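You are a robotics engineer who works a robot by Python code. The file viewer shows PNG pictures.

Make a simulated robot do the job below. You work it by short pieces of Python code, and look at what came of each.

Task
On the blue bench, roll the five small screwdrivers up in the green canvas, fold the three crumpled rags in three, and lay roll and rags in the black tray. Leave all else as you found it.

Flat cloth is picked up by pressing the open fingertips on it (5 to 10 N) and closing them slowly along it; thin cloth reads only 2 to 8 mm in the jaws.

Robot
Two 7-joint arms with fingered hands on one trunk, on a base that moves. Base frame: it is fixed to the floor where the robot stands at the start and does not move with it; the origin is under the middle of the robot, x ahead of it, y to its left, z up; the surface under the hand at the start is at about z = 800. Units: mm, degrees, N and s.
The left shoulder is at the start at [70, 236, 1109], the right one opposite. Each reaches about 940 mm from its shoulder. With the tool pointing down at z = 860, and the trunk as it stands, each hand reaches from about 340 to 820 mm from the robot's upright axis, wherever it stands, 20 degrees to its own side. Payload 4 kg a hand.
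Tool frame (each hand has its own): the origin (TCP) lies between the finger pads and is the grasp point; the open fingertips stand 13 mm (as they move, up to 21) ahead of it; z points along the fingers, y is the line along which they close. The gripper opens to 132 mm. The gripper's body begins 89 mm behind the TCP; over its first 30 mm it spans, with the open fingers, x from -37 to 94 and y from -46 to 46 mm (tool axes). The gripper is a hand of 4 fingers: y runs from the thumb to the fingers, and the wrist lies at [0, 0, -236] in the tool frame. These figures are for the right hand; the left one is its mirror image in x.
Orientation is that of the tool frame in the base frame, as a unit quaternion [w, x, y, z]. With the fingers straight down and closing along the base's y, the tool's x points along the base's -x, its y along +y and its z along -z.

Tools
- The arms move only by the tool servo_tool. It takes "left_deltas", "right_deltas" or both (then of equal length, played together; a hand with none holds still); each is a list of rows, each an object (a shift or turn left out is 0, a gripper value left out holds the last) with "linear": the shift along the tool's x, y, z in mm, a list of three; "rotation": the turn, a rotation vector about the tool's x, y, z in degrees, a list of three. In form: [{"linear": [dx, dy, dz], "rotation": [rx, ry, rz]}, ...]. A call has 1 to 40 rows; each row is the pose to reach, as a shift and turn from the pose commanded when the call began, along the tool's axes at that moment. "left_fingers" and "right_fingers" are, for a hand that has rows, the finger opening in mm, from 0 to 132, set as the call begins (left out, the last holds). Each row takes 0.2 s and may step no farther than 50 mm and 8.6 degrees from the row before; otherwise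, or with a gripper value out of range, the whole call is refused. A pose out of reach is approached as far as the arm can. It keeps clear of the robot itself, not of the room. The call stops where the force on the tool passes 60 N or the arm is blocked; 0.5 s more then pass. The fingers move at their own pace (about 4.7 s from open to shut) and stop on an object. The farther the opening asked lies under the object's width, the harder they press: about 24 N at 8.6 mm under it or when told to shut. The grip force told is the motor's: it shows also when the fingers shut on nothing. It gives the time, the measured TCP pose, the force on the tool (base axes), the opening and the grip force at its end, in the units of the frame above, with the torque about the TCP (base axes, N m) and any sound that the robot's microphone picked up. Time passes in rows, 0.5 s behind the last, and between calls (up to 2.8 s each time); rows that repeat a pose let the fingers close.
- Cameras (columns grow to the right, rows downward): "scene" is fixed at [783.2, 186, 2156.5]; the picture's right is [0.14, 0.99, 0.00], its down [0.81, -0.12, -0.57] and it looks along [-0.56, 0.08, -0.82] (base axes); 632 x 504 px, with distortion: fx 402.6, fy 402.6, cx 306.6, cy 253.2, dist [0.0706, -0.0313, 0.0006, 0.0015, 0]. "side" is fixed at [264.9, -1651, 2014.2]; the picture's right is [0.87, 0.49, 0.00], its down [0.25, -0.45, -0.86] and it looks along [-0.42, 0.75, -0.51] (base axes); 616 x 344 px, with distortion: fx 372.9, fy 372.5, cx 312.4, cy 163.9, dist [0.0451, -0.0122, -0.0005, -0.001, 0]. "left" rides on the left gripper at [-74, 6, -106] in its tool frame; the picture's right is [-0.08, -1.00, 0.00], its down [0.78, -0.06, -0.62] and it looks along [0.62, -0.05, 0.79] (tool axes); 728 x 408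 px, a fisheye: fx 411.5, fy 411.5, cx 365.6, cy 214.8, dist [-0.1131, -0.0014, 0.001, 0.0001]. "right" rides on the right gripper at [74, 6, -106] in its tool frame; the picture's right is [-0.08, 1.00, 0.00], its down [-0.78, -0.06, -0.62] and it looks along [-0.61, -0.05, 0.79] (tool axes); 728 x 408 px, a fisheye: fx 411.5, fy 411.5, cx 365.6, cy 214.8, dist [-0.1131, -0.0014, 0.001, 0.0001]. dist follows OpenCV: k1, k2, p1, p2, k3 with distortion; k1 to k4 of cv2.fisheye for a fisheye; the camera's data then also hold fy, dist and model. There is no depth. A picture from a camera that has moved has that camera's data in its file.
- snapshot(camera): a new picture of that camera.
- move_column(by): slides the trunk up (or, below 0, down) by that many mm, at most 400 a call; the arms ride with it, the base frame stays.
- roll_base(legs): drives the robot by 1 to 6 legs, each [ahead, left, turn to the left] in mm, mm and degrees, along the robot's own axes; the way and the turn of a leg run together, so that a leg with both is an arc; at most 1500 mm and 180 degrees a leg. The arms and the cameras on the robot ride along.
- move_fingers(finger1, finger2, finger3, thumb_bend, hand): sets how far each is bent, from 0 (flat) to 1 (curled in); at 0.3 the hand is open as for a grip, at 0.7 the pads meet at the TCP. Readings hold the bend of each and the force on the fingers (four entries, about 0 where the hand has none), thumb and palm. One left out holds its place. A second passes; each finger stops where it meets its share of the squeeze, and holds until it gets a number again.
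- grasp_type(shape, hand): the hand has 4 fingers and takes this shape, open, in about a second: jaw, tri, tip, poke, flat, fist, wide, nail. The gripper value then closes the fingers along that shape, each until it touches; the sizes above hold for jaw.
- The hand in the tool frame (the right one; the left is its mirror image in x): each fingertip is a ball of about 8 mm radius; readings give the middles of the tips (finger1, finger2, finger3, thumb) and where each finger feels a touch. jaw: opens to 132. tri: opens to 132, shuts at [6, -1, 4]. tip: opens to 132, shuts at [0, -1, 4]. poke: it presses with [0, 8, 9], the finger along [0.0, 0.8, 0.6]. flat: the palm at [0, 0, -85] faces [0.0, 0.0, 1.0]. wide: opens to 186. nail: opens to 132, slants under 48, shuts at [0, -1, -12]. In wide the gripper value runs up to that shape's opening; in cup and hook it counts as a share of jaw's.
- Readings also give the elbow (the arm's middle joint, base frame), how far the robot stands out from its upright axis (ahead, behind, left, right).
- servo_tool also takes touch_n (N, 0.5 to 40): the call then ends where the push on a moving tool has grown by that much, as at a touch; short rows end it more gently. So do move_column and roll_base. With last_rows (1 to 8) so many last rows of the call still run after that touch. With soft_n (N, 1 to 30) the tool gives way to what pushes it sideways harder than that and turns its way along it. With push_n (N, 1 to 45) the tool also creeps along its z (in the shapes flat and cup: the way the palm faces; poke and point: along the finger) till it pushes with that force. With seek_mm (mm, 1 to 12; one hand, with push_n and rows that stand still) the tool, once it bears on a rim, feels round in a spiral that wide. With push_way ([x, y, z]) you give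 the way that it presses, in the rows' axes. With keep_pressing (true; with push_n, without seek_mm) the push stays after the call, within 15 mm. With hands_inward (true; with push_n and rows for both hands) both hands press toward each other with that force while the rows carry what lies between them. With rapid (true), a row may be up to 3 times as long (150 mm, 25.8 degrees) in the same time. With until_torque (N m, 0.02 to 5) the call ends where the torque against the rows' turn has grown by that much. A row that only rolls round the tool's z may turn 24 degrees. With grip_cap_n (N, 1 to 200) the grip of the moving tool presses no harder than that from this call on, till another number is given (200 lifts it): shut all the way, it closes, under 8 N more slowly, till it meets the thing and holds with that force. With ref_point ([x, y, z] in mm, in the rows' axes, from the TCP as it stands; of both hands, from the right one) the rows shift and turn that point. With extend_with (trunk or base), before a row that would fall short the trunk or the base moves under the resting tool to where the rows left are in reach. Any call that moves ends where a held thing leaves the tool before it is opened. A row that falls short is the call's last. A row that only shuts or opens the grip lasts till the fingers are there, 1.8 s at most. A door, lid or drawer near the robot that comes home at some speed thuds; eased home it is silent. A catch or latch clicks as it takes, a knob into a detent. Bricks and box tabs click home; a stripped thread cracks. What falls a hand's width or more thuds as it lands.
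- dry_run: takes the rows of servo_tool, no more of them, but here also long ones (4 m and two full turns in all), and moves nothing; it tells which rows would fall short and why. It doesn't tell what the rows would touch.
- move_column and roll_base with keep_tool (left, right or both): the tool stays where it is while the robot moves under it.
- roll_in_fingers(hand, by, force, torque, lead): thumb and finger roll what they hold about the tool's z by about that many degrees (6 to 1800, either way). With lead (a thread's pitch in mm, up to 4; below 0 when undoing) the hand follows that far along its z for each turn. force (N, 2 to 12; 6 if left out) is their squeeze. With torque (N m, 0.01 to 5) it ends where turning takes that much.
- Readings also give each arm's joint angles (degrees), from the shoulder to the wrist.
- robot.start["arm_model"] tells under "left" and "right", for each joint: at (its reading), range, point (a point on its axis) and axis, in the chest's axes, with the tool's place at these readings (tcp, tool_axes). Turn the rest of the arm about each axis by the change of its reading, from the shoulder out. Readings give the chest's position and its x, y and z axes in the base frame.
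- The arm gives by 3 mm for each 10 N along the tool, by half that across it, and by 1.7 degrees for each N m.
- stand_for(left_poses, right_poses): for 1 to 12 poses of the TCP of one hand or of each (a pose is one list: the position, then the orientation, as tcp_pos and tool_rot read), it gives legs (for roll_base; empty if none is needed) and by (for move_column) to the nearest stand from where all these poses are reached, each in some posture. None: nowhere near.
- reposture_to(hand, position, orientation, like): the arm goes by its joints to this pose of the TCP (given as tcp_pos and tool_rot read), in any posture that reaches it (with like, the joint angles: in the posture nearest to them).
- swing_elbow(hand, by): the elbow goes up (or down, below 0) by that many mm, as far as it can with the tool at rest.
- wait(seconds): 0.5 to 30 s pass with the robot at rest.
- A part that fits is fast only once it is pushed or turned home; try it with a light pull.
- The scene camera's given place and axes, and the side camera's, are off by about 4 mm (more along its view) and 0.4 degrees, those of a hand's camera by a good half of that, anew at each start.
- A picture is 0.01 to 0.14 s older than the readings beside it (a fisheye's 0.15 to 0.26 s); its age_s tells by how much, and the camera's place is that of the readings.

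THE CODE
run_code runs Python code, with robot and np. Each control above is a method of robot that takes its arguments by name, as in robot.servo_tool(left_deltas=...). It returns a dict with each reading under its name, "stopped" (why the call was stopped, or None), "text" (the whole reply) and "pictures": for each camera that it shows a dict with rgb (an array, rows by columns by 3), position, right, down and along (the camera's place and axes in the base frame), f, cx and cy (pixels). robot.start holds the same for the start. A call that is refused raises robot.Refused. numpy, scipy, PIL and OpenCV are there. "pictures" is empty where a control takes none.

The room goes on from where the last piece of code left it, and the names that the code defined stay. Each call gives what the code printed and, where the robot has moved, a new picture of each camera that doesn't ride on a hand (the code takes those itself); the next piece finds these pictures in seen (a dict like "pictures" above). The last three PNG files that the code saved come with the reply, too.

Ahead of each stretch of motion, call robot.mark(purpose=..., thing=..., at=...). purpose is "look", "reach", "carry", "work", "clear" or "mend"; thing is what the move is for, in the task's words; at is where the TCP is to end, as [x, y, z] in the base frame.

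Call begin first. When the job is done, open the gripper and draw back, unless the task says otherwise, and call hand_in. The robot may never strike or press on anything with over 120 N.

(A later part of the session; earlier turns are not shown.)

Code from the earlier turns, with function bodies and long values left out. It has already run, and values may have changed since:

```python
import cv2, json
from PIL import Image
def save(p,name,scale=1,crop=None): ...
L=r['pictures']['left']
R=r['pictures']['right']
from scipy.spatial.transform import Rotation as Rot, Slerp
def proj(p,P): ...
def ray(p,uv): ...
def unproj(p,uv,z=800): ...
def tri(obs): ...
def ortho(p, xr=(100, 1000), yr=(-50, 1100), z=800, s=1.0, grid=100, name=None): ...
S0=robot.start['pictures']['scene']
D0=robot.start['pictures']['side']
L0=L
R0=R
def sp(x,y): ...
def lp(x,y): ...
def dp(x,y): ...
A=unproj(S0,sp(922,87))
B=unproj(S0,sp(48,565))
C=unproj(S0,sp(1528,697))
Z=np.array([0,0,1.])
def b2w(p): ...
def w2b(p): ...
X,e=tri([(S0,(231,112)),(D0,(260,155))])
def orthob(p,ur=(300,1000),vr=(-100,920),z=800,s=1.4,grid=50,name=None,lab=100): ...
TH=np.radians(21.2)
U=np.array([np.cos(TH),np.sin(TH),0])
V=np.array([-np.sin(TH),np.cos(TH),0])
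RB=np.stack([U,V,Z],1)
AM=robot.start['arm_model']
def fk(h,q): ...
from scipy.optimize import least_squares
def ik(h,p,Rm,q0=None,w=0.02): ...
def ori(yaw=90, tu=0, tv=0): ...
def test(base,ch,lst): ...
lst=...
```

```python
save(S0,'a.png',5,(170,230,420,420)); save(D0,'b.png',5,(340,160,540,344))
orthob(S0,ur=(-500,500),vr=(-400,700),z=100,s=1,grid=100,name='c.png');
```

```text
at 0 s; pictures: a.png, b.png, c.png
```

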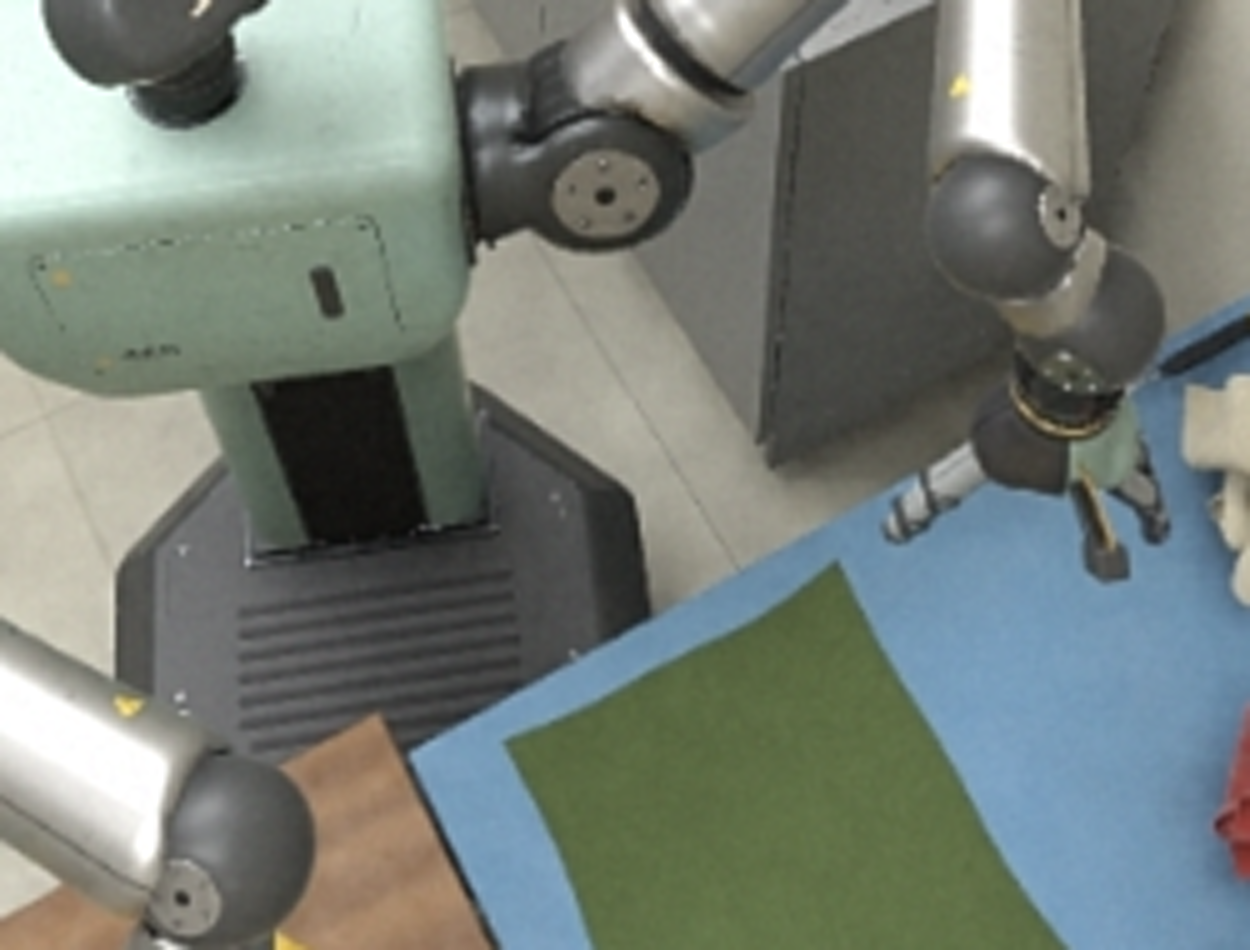

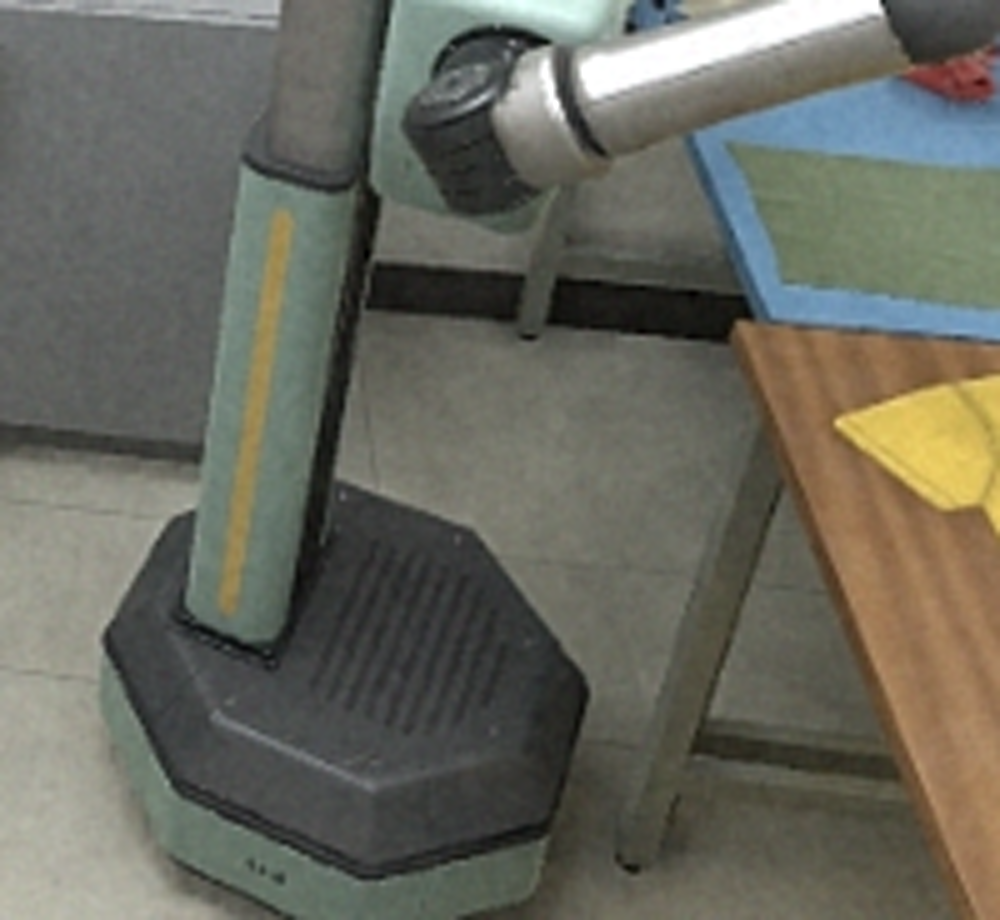

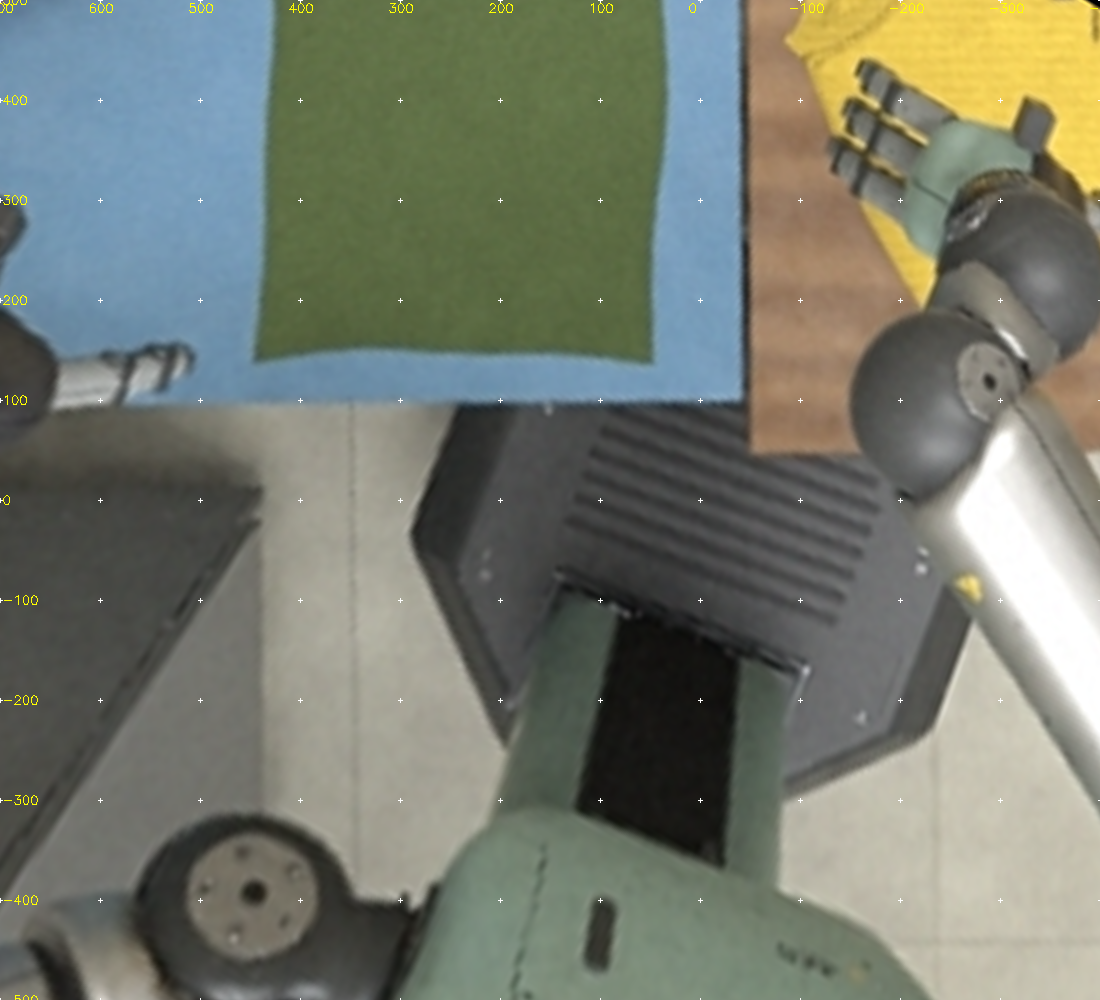

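```python
print('leg',w2b(unproj(D0,(465.6,333.2),0)))
def sweep(h,base,ch,u,v,yaw=90):
    q0=[110,10,-112,108,-67,13,7]
    q0,e=ik(h,np.array([u,v,820])-[base[0],base[1],ch],ori(yaw),q0)
    out=[]
    for sg in (1,-1):
        q=q0; last=0; ql=q
        for t in range(5,95,5):
            q,e=ik(h,np.array([u,v,820])-[base[0],base[1],ch],ori(yaw,sg*t),q)
            el=fk(h,q)[2][3]+[base[0],base[1],ch]
            if e>1.5 or el[2]<900: break
            last=sg*t; ql=q
        out.append((last,np.round(ql).astype(int).tolist()))
    return out
for base in [(30,130),(70,130),(110,130)]:
    for ch in (1050,1109,1180,1250):
        print(base,ch,sweep('left',base,ch,480,128))
test((70,130),1150,lst[:8])
```

```text
leg [ 344.55373721 -108.71349921    0.        ]
(30, 130) 1050 [(55, [131, -22, -120, 135, -81, -26, 69]), (-45, [117, -12, -146, 68, -48, 90, -12])]
(30, 130) 1109 [(50, [122, -22, -126, 130, -79, -31, 65]), (-40, [111, -10, -142, 69, -53, 77, -14])]
(30, 130) 1180 [(45, [108, -19, -130, 123, -78, -38, 57]), (-40, [101, -12, -143, 62, -54, 73, -17])]
(30, 130) 1250 [(45, [93, -17, -135, 113, -81, -48, 53]), (-40, [89, -16, -146, 48, -63, 72, -28])]
(70, 130) 1050 [(50, [135, -22, -114, 139, -78, -19, 71]), (-55, [116, -8, -146, 75, -23, 93, 11])]
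(70, 130) 1109 [(45, [124, -22, -121, 135, -78, -26, 67]), (-50, [110, -10, -144, 73, -44, 84, -7])]
(70, 130) 1180 [(40, [110, -20, -127, 128, -77, -33, 60]), (-50, [100, -13, -146, 64, -49, 81, -14])]
(70, 130) 1250 [(40, [95, -19, -134, 118, -80, -43, 57]), (-45, [91, -13, -144, 58, -55, 71, -19])]
(110, 130) 1050 [(45, [141, -22, -108, 143, -73, -13, 73]), (-85, [90, 4, -131, 66, 16, 114, 63])]
(110, 130) 1109 [(40, [126, -22, -115, 139, -76, -20, 70]), (-60, [107, -8, -144, 76, -35, 89, 1])]
(110, 130) 1180 [(35, [112, -21, -124, 132, -76, -28, 63]), (-55, [99, -10, -143, 70, -50, 80, -12])]
(110, 130) 1250 [(35, [96, -21, -132, 123, -79, -38, 60]), (-50, [90, -11, -141, 64, -57, 69, -18])]
left (412, 765, 805) (90,) [ -3. 110. -29.  96. -56.  17. -83.] 0.0 [ 169.  695. 1256.]
left (563, 745, 805) (90,) [ 100.   68. -114.   65.  -79.    9.  -93.] 0.0 [ 292.  676. 1167.]
left (770, 480, 805) (90,) [ 95.   4. 133.  31.  69.  39.  49.] 0.0 [ 482.  413. 1160.]
left (350, 600, 805) (90,) [ 12. 114. -40. 132. -55.   2. -58.] 0.0 [ 134.  688. 1279.]
left (440, 130, 805) (90,) [ 105.    9. -111.  119.  -66.    4.   18.] 0.0 [ 476.  388. 1229.]
left (370, 220, 805) (90,) [ 103.   22. -111.  140.  -71.   -4.   25.] 0.0 [ 464.  468. 1214.]
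right (370, 40, 805) (90,) [ 104.   21. -112.  140.  -69.   -4.   25.] 0.0 [ 464. -205. 1223.]
left (850, 230, 830) (90,) [  95.   -9. -146.   23.  -56.   51.  -41.] 45.8 [ 478.  293. 1155.]
at 0 s; pictures: none, as the robot has not moved
```

```python
ST=dict(robot.start)
def upd(r):
    for k,v in r.items():
        if k not in('pictures',): ST[k]=v
    return r
def q2R(q): return Rot.from_quat([q[1],q[2],q[3],q[0]]).as_matrix()
def R2q(Rm): q=Rot.from_matrix(Rm).as_quat(); return [q[3],q[0],q[1],q[2]]
def pose(h): return w2b(ST[h+'_tcp_pos']), RB.T@q2R(ST[h+'_tool_rot'])
def tips(h):
    p,Rm=pose(h); return np.array(ST[h+'_fingertips'])@Rm.T+p
def show(hs=('left','right')):
    if isinstance(hs,str): hs=(hs,)
    print('t',ST['clock'],'stopped:',ST.get('stopped'))
    for h in hs:
        p,Rm=pose(h)
        print(h,np.round(p,1),'z',np.round(Rm[:,2],2),'y',np.round(Rm[:,1],2),'F',np.round(w2b(ST[h+'_force']),1),'w',ST[h+'_gripper_width'],'gf',ST[h+'_gripper_force'],'ff',ST[h+'_finger forces'],'q',np.round(ST[h+'_joint angles']).astype(int).tolist())
def dense(p0,R0,wps,rad=40):
    # polyline with rounded corners; orientation follows along
    P=[np.array(p0,float)];Rs=[R0]
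    for w in wps:
        P.append(np.array(w[0],float)); Rs.append(Rs[-1] if len(w)<2 or w[1] is None else w[1])
    n=len(P)-1; sl=Slerp(range(n+1),Rot.from_matrix(np.array(Rs)))
    ts=np.linspace(0,n,n*80+1); out=np.array([P[min(int(t),n-1)]+(t-min(int(t),n-1))*(P[min(int(t),n-1)+1]-P[min(int(t),n-1)]) for t in ts])
    for i in range(1,n):
        l0=np.linalg.norm(P[i]-P[i-1]);l1=np.linalg.norm(P[i+1]-P[i]); rr=min(rad,l0*.5,l1*.5)
        if rr<1: continue
        a=i-rr/l0;b=i+rr/l1; A=P[i]+(P[i-1]-P[i])*rr/l0;B=P[i]+(P[i+1]-P[i])*rr/l1
        for k,t in enumerate(ts):
            if a<t<b:
                s=0.5*(t-a)/(i-a) if t<i else 0.5+0.5*(t-i)/(b-i)
                out[k]=(1-s)**2*A+2*s*(1-s)*P[i]+s*s*B
    return out,sl(ts)
def plan(paths,v=40,w=7.5,rad=40,nmin=1,ease=True,start=None):
    D={h:dense(*(start[h] if start else pose(h)),wp,rad) for h,wp in paths.items()}
    cost={h:np.maximum(np.linalg.norm(np.diff(P,axis=0),axis=1)/v,np.degrees((Rr[:-1].inv()*Rr[1:]).magnitude())/w)+1e-7 for h,(P,Rr) in D.items()}
    if len(set(len(c) for c in cost.values()))==1:
        c=np.max(list(cost.values()),0); cost={h:c for h in cost}
    tot=max(c.sum() for c in cost.values())
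    n=max(nmin,int(np.ceil(tot+(1.5 if ease and tot>1 else 0))))
    wt=np.ones(n)
    if ease and n>=3: wt[0]=0.45; wt[-1]=0.3; wt[-2]=min(wt[-2],0.75)
    fr=np.cumsum(wt)/wt.sum(); res={}
    for h,(P,Rr) in D.items():
        cs=np.r_[0,np.cumsum(cost[h])]; idx=np.interp(fr*cs[-1],cs,np.arange(len(cs)))
        sl=Slerp(np.arange(len(cs)),Rr)
        res[h]=[(np.array([np.interp(i,np.arange(len(cs)),P[:,k]) for k in range(3)]),sl(min(i,len(cs)-1)).as_matrix()) for i in idx]
    return res
def torows(h,seq,base=None):
    p0,R0=base if base is not None else pose(h)
    return [{'linear':[float(x) for x in R0.T@(p-p0)],'rotation':[float(x) for x in np.degrees(Rot.from_matrix(R0.T@Rm).as_rotvec())]} for p,Rm in seq]
def play(seqs,fing={},hold=0,dry=False,**kw):
    a={}
    for h,s in seqs.items():
        a[h+'_deltas']=torows(h,list(s)+[s[-1]]*hold)
    if dry:
        r=robot.dry_run(**a); print(r['text']); return r
    for h,f in fing.items(): a[h+'_fingers']=float(f)
    r=upd(robot.servo_tool(**a,**kw))
    if r.get('stopped'): print('STOP:',r['stopped'])
    first=r['text'].split('clock')[0].strip()
    if first: print('>>',first[:400])
    return r
def go(paths,fing={},v=40,w=7.5,rad=40,nmin=1,hold=0,dry=False,ease=True,**kw):
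    return play(plan(paths,v,w,rad,nmin,ease),fing,hold,dry,**kw)
def mark(purpose,thing,at): robot.mark(purpose=purpose,thing=thing,at=[float(x) for x in b2w(at)])
def snap(c): return robot.snapshot(camera=c)['pictures'][c]
mark('reach','small screwdrivers',(375,595,1020))
r=upd(robot.roll_base(legs=[[33.7,140,21.5]])); print(r['text']); show()
```

```text
clock: 2.1
left_tcp_pos: [129.7, 690.7, 1020.4]
left_tool_rot: [-0.001, -0.189, 0.982, 0.0]
left_force: [0.2, 0.0, 0.1]
left_moment: [0.0, 0.05, 0.0]
left_gripper_width: 131.9
left_gripper_force: 0.1
left_shape: jaw
left_bend: [0.3, 0.3, 0.3, 0.3]
left_finger forces: [0.0, 0.0, 0.0, 0.0, 0.0, 0.0]
left_fingertips: [[-22.5, 73.7, 4.6], [-0.3, 73.9, 5.0], [23.1, 73.2, 5.1], [0.0, -75.5, 3.9]]
left_joint angles: [20.7, 135.7, -9.9, 125.4, -74.4, 42.9, -150.6]
left_elbow: [-157.0, 596.0, 1349.1]
right_tcp_pos: [539.1, 358.8, 1014.1]
right_tool_rot: [0.001, -0.181, 0.983, 0.002]
right_force: [-0.3, 0.3, 0.0]
right_moment: [-0.05, -0.05, 0.01]
right_gripper_width: 131.9
right_gripper_force: 0.0
right_shape: jaw
right_bend: [0.3, 0.3, 0.3, 0.3]
right_finger forces: [0.0, 0.0, 0.1, 0.0, 0.0, 0.1]
right_fingertips: [[22.6, 73.1, 4.6], [-0.9, 74.1, 4.7], [-24.0, 73.0, 5.1], [-1.1, -74.1, 3.9]]
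right_joint angles: [127.0, -2.0, -114.5, 65.8, -83.8, 43.7, 62.5]
right_elbow: [407.1, 89.1, 1307.1]
trunk travel left (down, up): [-589.0, 351.0]
robot x, y, heading: [4.1, 142.7, 21.2]
stands out: [630.0, 290.0, 570.0, 300.0]
chest position: [8.1, 145.5, 1109.1]
chest axes: [[0.9321, 0.3622, -0.0026], [-0.3622, 0.9321, -0.0017], [0.0018, 0.0025, 1.0]]
t 2.1 stopped: None
left [ 370.7  597.1 1020.4] z [-0.  0. -1.] y [-0.01  1.    0.  ] F [ 0.2 -0.1  0.1] w 131.9 gf 0.1 ff [0.0, 0.0, 0.0, 0.0, 0.0, 0.0] q [21, 136, -10, 125, -74, 43, -151]
right [ 632.4  139.6 1014.1] z [ 0.  0. -1.] y [0.01 1.   0.  ] F [-0.2  0.4  0. ] w 131.9 gf 0.0 ff [0.0, 0.0, 0.1, 0.0, 0.0, 0.1] q [127, -2, -114, 66, -84, 44, 62]
at 2 s; pictures: scene, side
```

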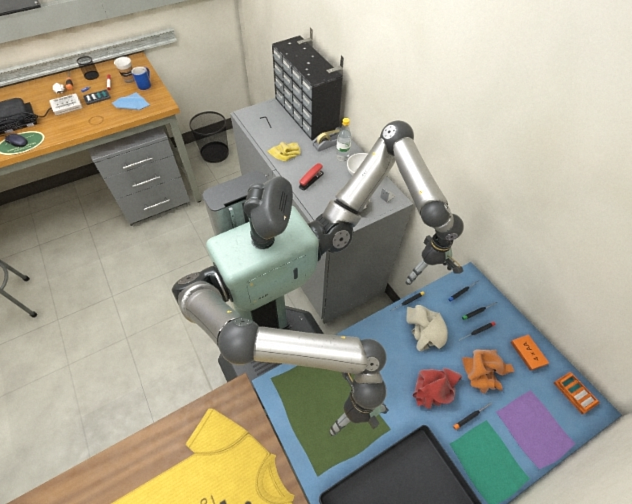

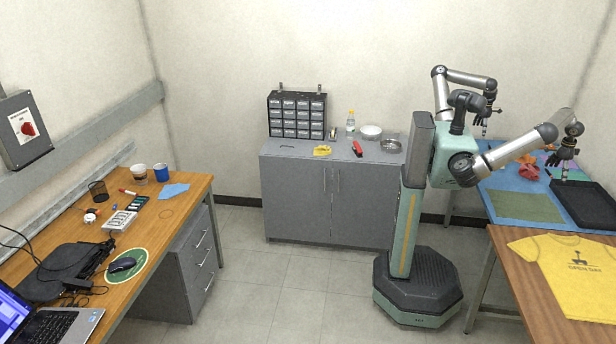

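```python
L1=snap('left');R1=snap('right');S1=seen['scene'];D1=seen['side']
save(R1,'r.png',2)
orthob(S1,ur=(300,820),vr=(350,920),z=806,s=2.2,name='o1.png')
orthob(L1,ur=(250,520),vr=(350,920),z=806,s=2.2,name='o2.png')
go({'left':[((350,600,900),ori(90))],'right':[((460,-120,960),ori(90))]},dry=True);
```

```text
every row is in reach
left fingertips at the last pose, as now bent (base frame): [[31.0, 680.0, 896.0], [40.0, 658.0, 896.0], [48.0, 637.0, 896.0], [180.0, 712.0, 897.0]]
right fingertips at the last pose, as now bent (base frame): [[411.0, 5.0, 956.0], [403.0, 27.0, 956.0], [394.0, 48.0, 956.0], [541.0, 80.0, 957.0]]
at 2 s; pictures: scene, side, r.png, o1.png, o2.png
```

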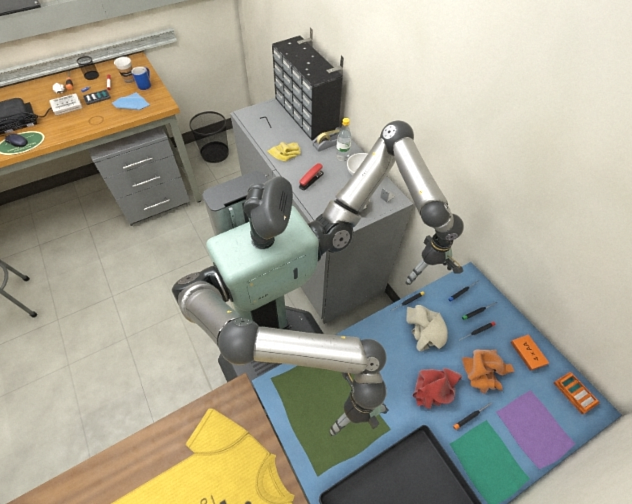

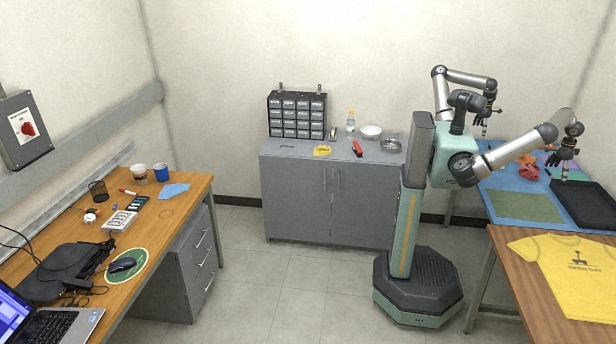

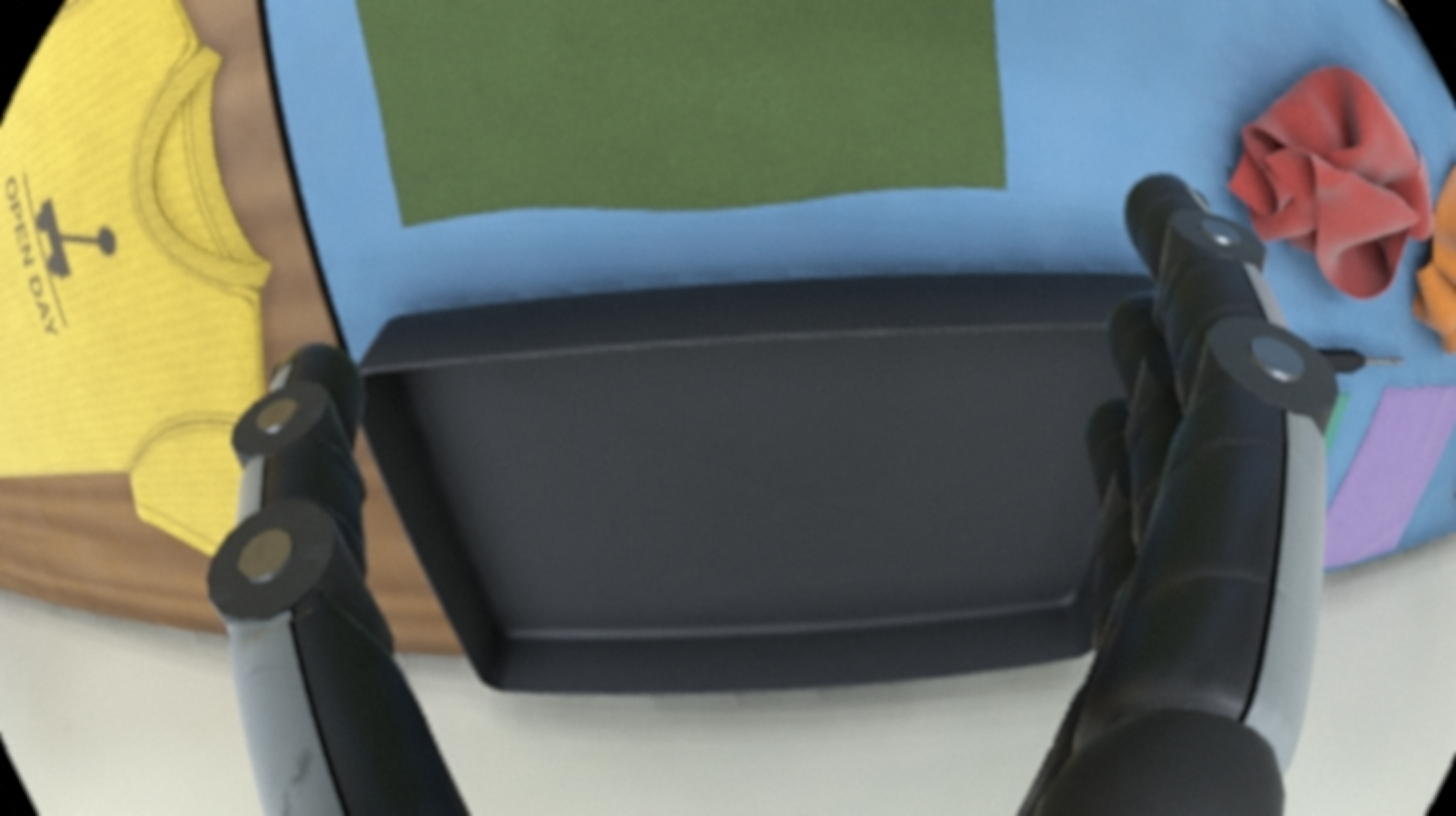

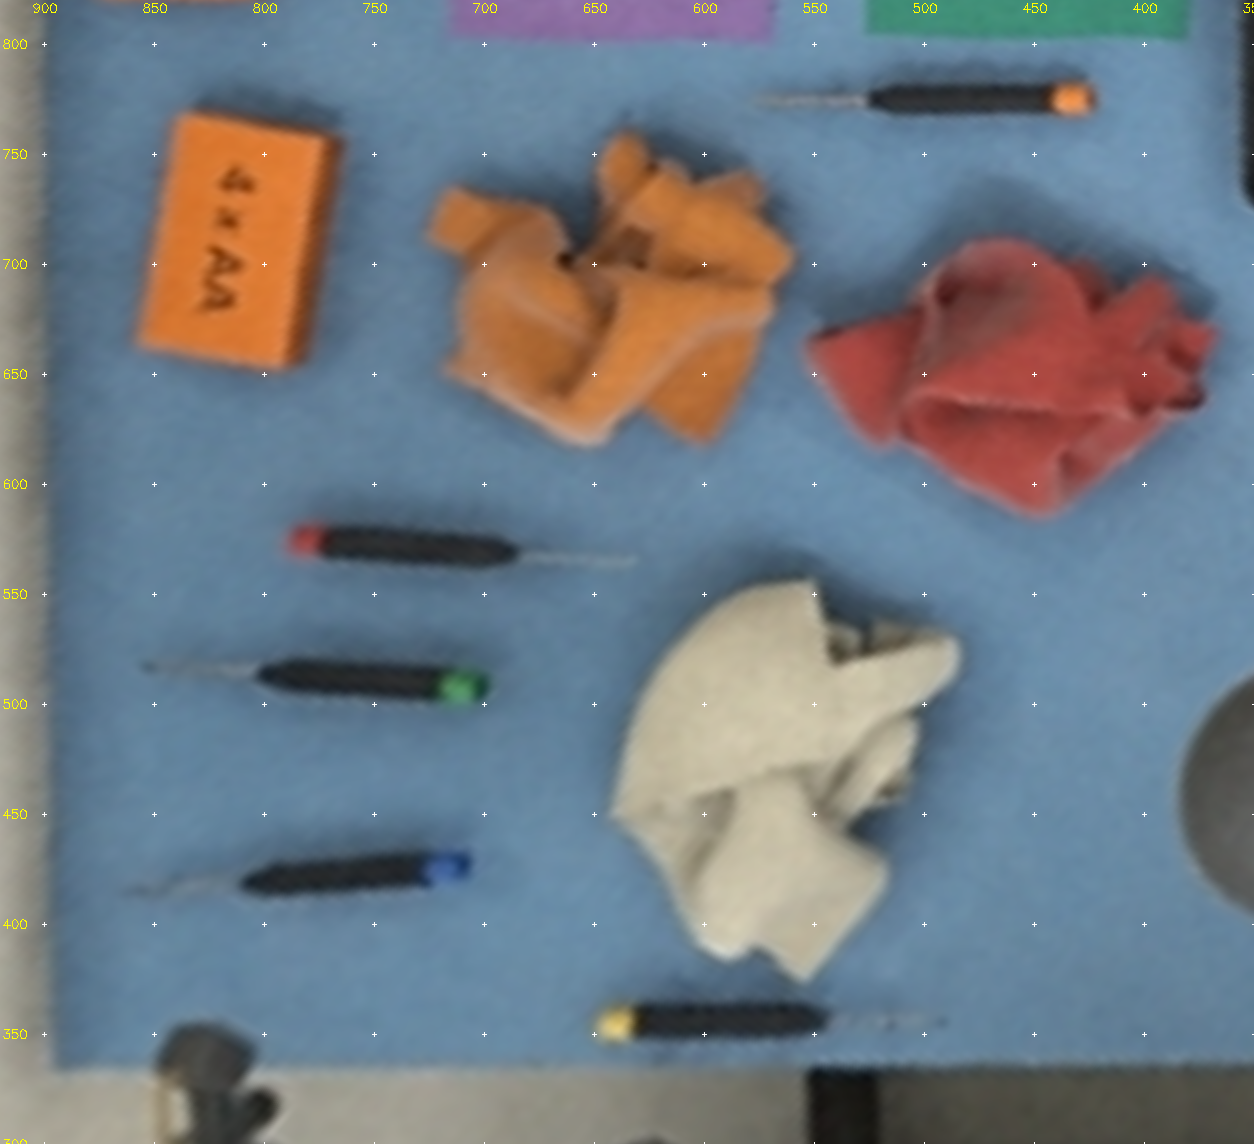

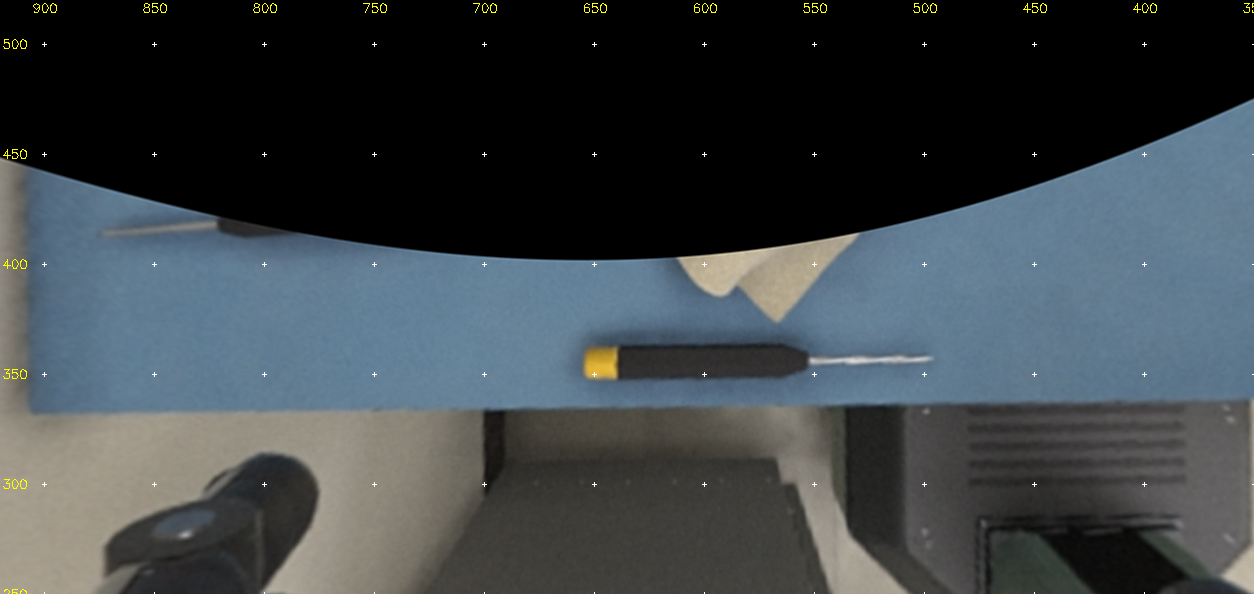

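```python
mark('reach','small screwdriver (yellow cap)',(356,603,812))
go({'left':[((356,603,890),ori(90))],'right':[((460,-120,960),ori(90))]},fing={'left':30,'right':60},w=6.5)
show(); print(ST['left_fingertips'])
L2=snap('left');R2=snap('right'); save(L2,'l.png',2); save(R2,'r.png',2)
orthob(L2,ur=(300,480),vr=(430,720),z=806,s=4,name='o2.png',grid=25);
```

```text
t 6.5 stopped: None
left [354.7 602.1 891.2] z [-0. -0. -1.] y [-1.  0.  0.] F [-0.6  1.7 -1.9] w 29.6 gf 0.0 ff [0.0, 0.0, 0.0, 0.0, 0.1, 0.1] q [24, 123, -26, 133, -70, 22, -57]
right [ 458.4 -120.9  960.5] z [ 0.  0. -1.] y [-1. -0. -0.] F [ 0.1 -0.1 -0.8] w 60.0 gf 0.2 ff [0.0, 0.0, 0.0, 0.0, 0.1, 0.0] q [150, 48, -130, 130, -72, 33, -16]
[[-22.7, 22.9, 5.2], [-0.3, 22.9, 4.7], [23.5, 22.6, 5.4], [0.0, -24.6, 3.3]]
at 7 s; pictures: scene, side, l.png, r.png, o2.png
```

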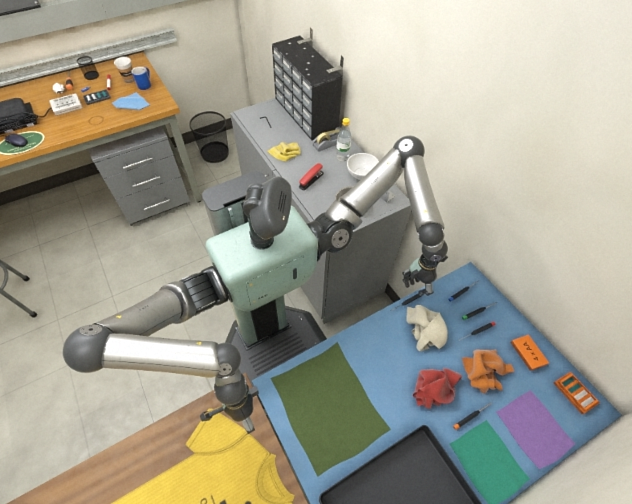

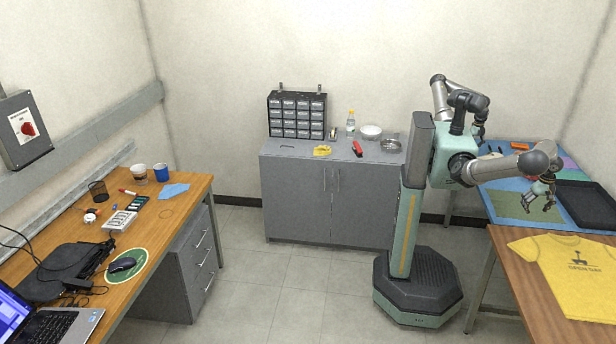

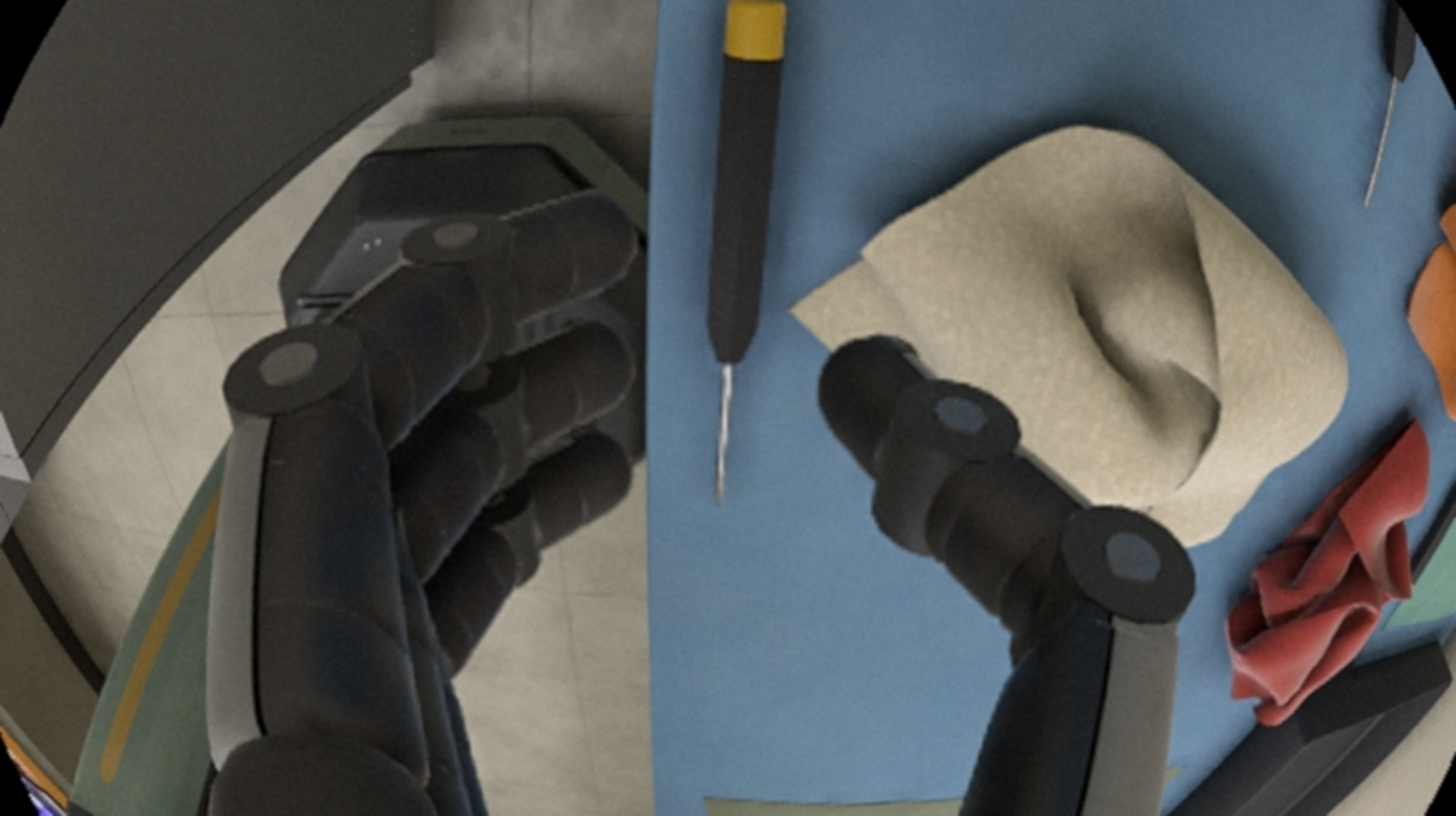

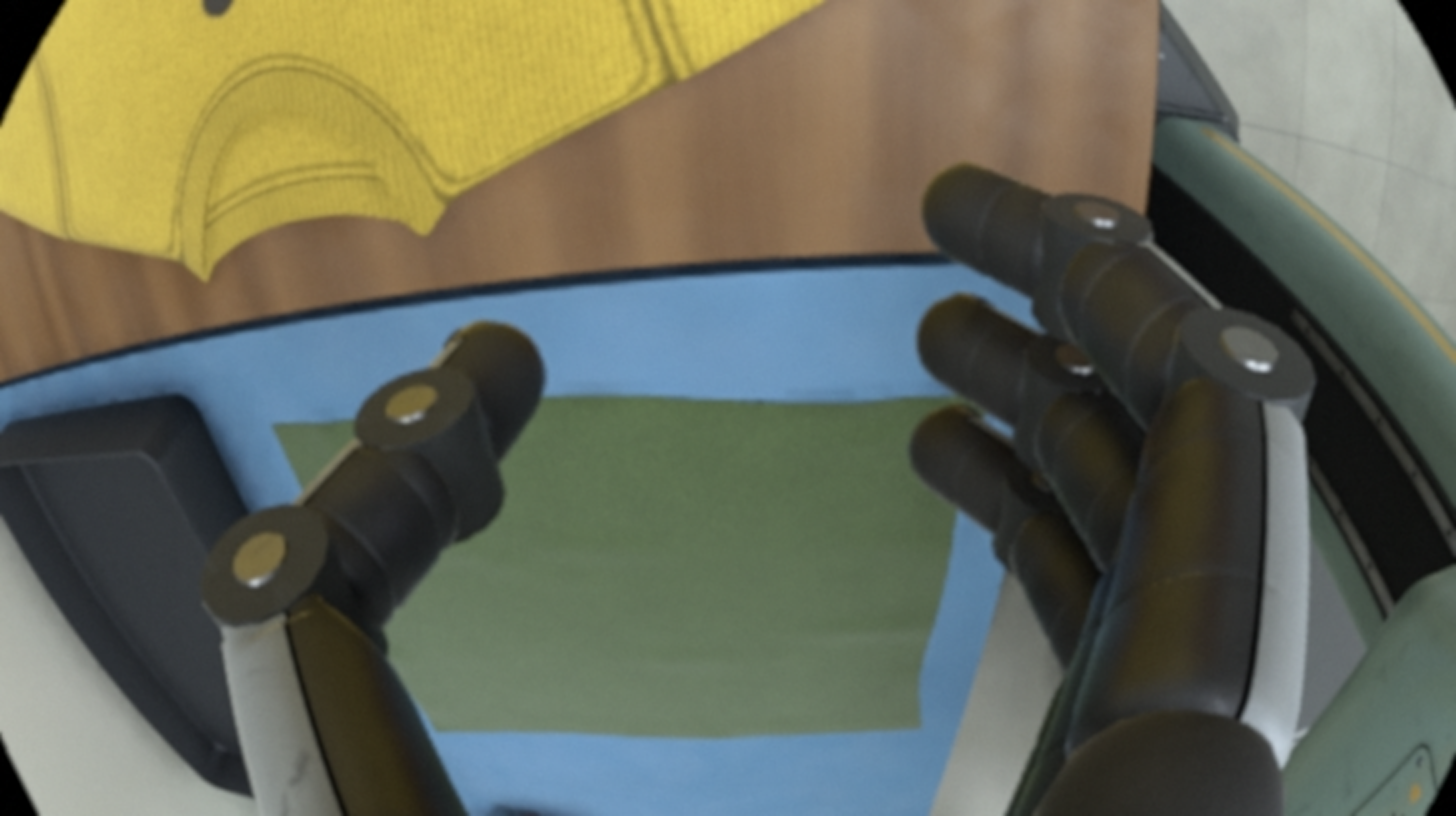

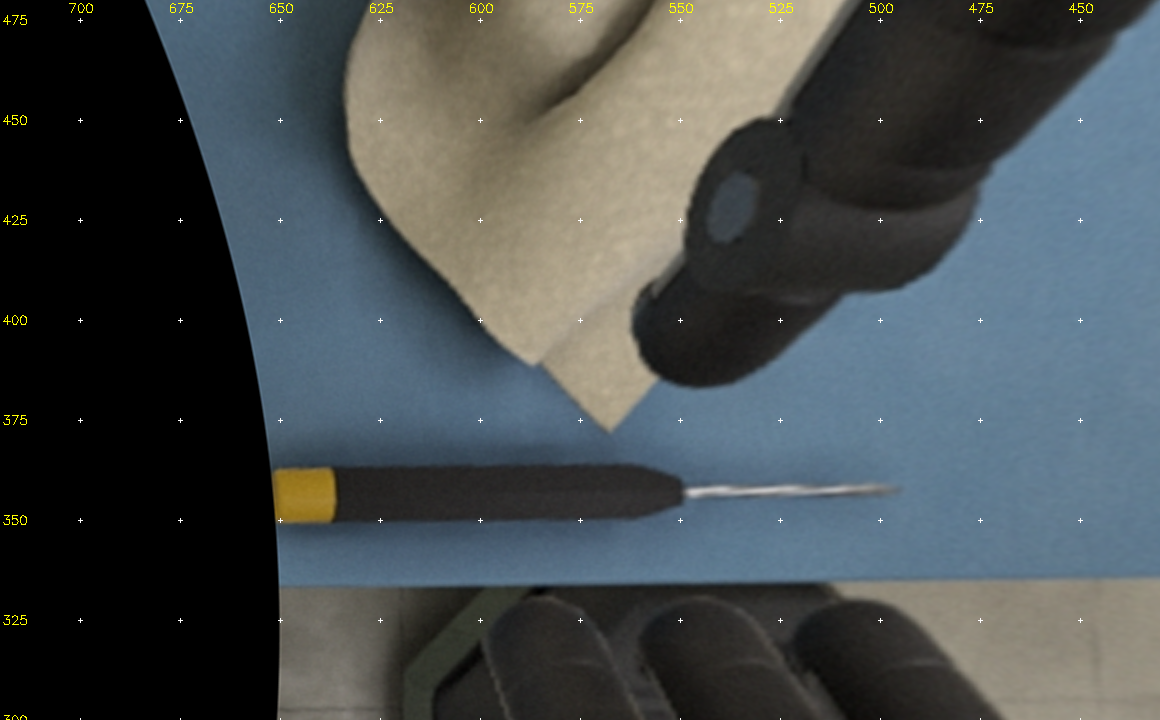

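```python
def touch(h,zmin,n=3,step=4,fing={},back=0,**kw):
    p,Rm=pose(h); k=int(np.ceil((p[2]-zmin)/step))
    seq=[(np.array([p[0],p[1],max(zmin,p[2]-step*(i+1))]),Rm) for i in range(k)]
    if back:
        seq.append((seq[-1][0]+[0,0,back],Rm)); kw['last_rows']=1
    return play({h:seq},fing,touch_n=n,**kw)
go({'left':[((356,606,822),ori(90))]},fing={'left':25})
r=touch('left',800); show('left'); print(tips('left').round(1)); print(r['text'][:600])
save(snap('left'),'l.png',2)
```

```text
STOP: stopped in row 4 (left hand): the force on the tool changed by as much as was asked; the commanded pose now lies on the row's line, as far along as the tool got
t 9.0 stopped: stopped in row 4 (left hand): the force on the tool changed by as much as was asked; the commanded pose now lies on the row's line, as far along as the tool got
left [356.3 606.7 814.9] z [ 0.01  0.   -1.  ] y [-1.    0.   -0.01] F [0.4 0.2 0.8] w 25.5 gf 0.1 ff [0.0, 0.1, 0.1, 0.0, 0.5, 0.1] q [20, 116, -35, 132, -64, 9, -58]
[[336.  629.7 809.6]
 [334.7 606.1 809.4]
 [336.2 583.2 809.7]
 [378.8 607.1 810.6]]
clock: 9.0
left_tcp_pos: [112.8, 694.5, 814.9]
left_tool_rot: [-0.003, 0.825, -0.566, 0.001]
left_force: [0.3, 0.3, 0.8]
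left_moment: [0.01, 0.04, 0.01]
left_gripper_width: 25.5
left_gripper_force: 0.1
left_shape: jaw
left_bend: [0.63, 0.63, 0.63, 0.63]
left_finger forces: [0.0, 0.1, 0.1, 0.0, 0.5, 0.1]
left_fingertips: [[-22.9, 20.4, 5.2], [0.7, 21.6, 5.4], [23.6, 20.1, 5.0], [-0.4, -22.5, 4.4]]
left_touch: [-, -, -, [-3.3, -24.5, 15.2]]
left_joint angles: [20.2, 115.7, -35.1, 132.3, -64.2, 9.1, -57.7]
left_elbow: [-151.0, 678.0, 1244.3]
right_tcp_pos: [471.8, 53.2, 960.8]
right_tool_rot: [-0
at 9 s; pictures: scene, side, l.png
```

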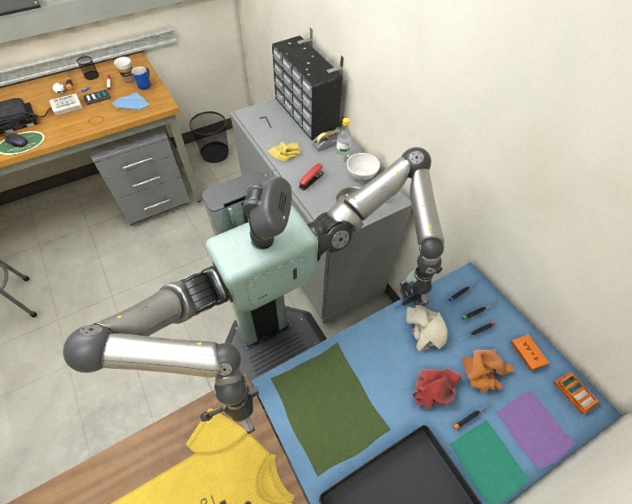

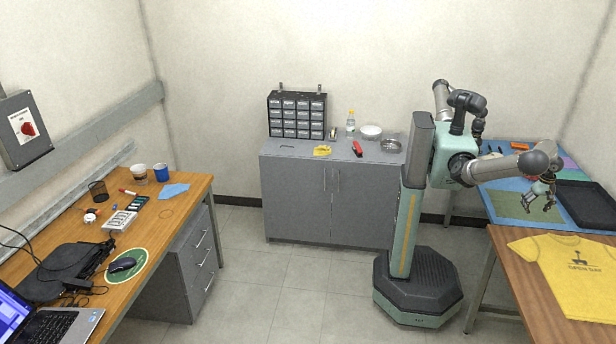

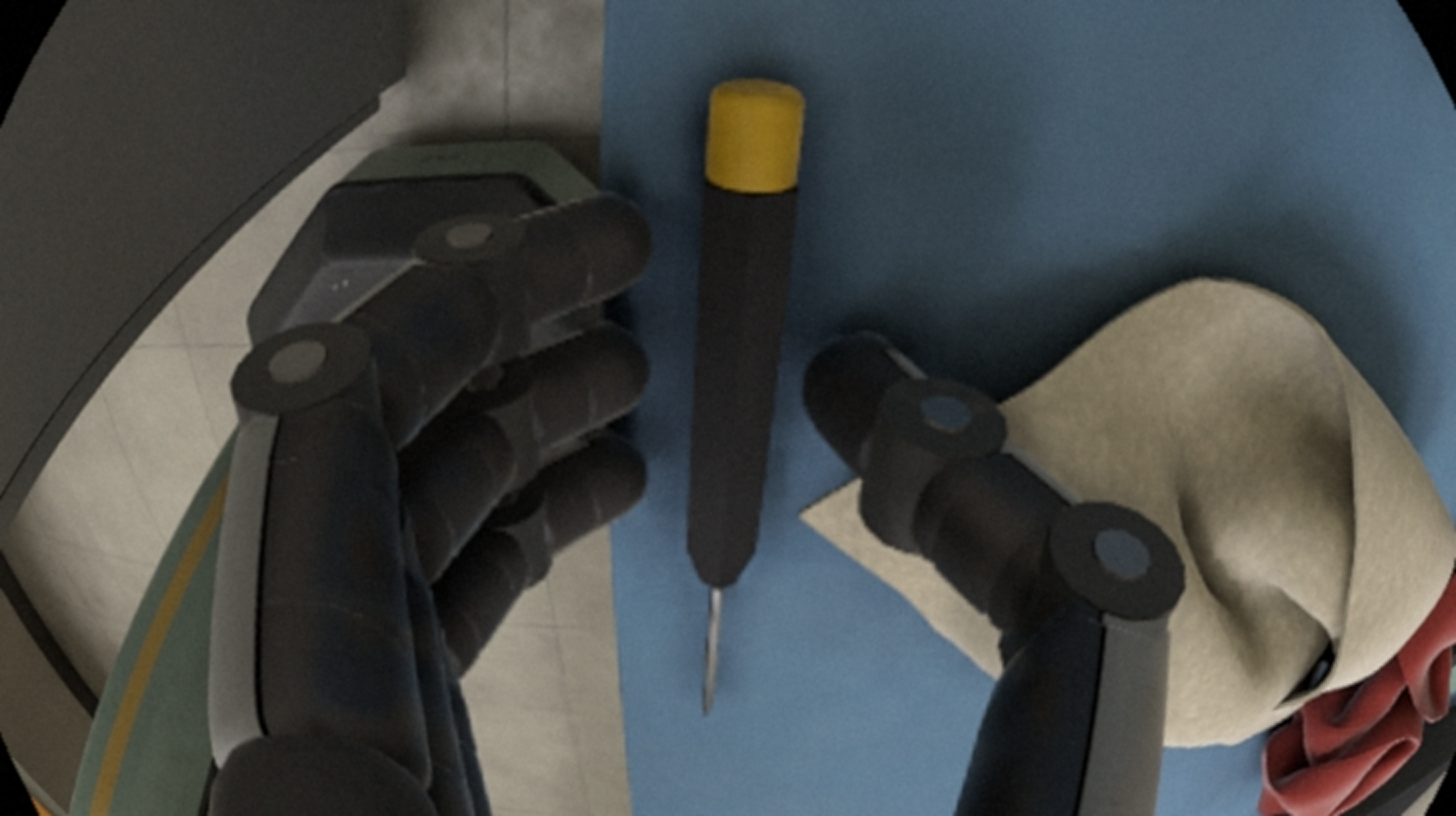

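```python
def grip(fing,rows=1,**kw):
    a={}
    for h,f in fing.items():
        a[h+'_deltas']=[{'linear':[0,0,0],'rotation':[0,0,0]}]*rows; a[h+'_fingers']=float(f)
    r=upd(robot.servo_tool(**a,**kw))
    if r.get('stopped'): print('STOP:',r['stopped'])
    first=r['text'].split('clock')[0].strip()
    if first: print('>>',first[:400])
    return r
grip({'left':0},grip_cap_n=10); show('left'); print(ST.get('left_touch'))
mark('carry','small screwdriver (yellow cap)',(445,143,818))
if ST['left_gripper_width']>8:
    p,Rm=pose('left'); go({'left':[(p+[0,0,35],ori(90))]},v=15); show('left')
save(snap('left'),'l.png',2)
```

```text
t 10.2 stopped: None
left [356.1 606.6 815.6] z [ 0.01  0.   -1.  ] y [-1.    0.   -0.01] F [ 0.6 -0.7  1.5] w 10.3 gf 4.9 ff [1.1, 1.3, 1.2, 0.0, 3.6, 0.0] q [20, 116, -35, 132, -64, 9, -58]
[[-23.2, 8.3, 7.7], [-0.6, 7.0, 8.2], [22.4, 7.0, 7.4], [0.1, -9.2, 7.5]]
STOP: stopped in row 4 (left hand): the held thing left the tool; the commanded pose is now the measured one
t 11.4 stopped: stopped in row 4 (left hand): the held thing left the tool; the commanded pose is now the measured one
left [356.4 606.9 846.6] z [-0.  0. -1.] y [-1.  0.  0.] F [ 0.6 -0.4 -0.3] w 0.0 gf 1.0 ff [0.0, 0.0, 0.0, 0.0, 0.0, 0.0] q [21, 118, -31, 133, -67, 14, -57]
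at 11 s; pictures: scene, side, l.png
```

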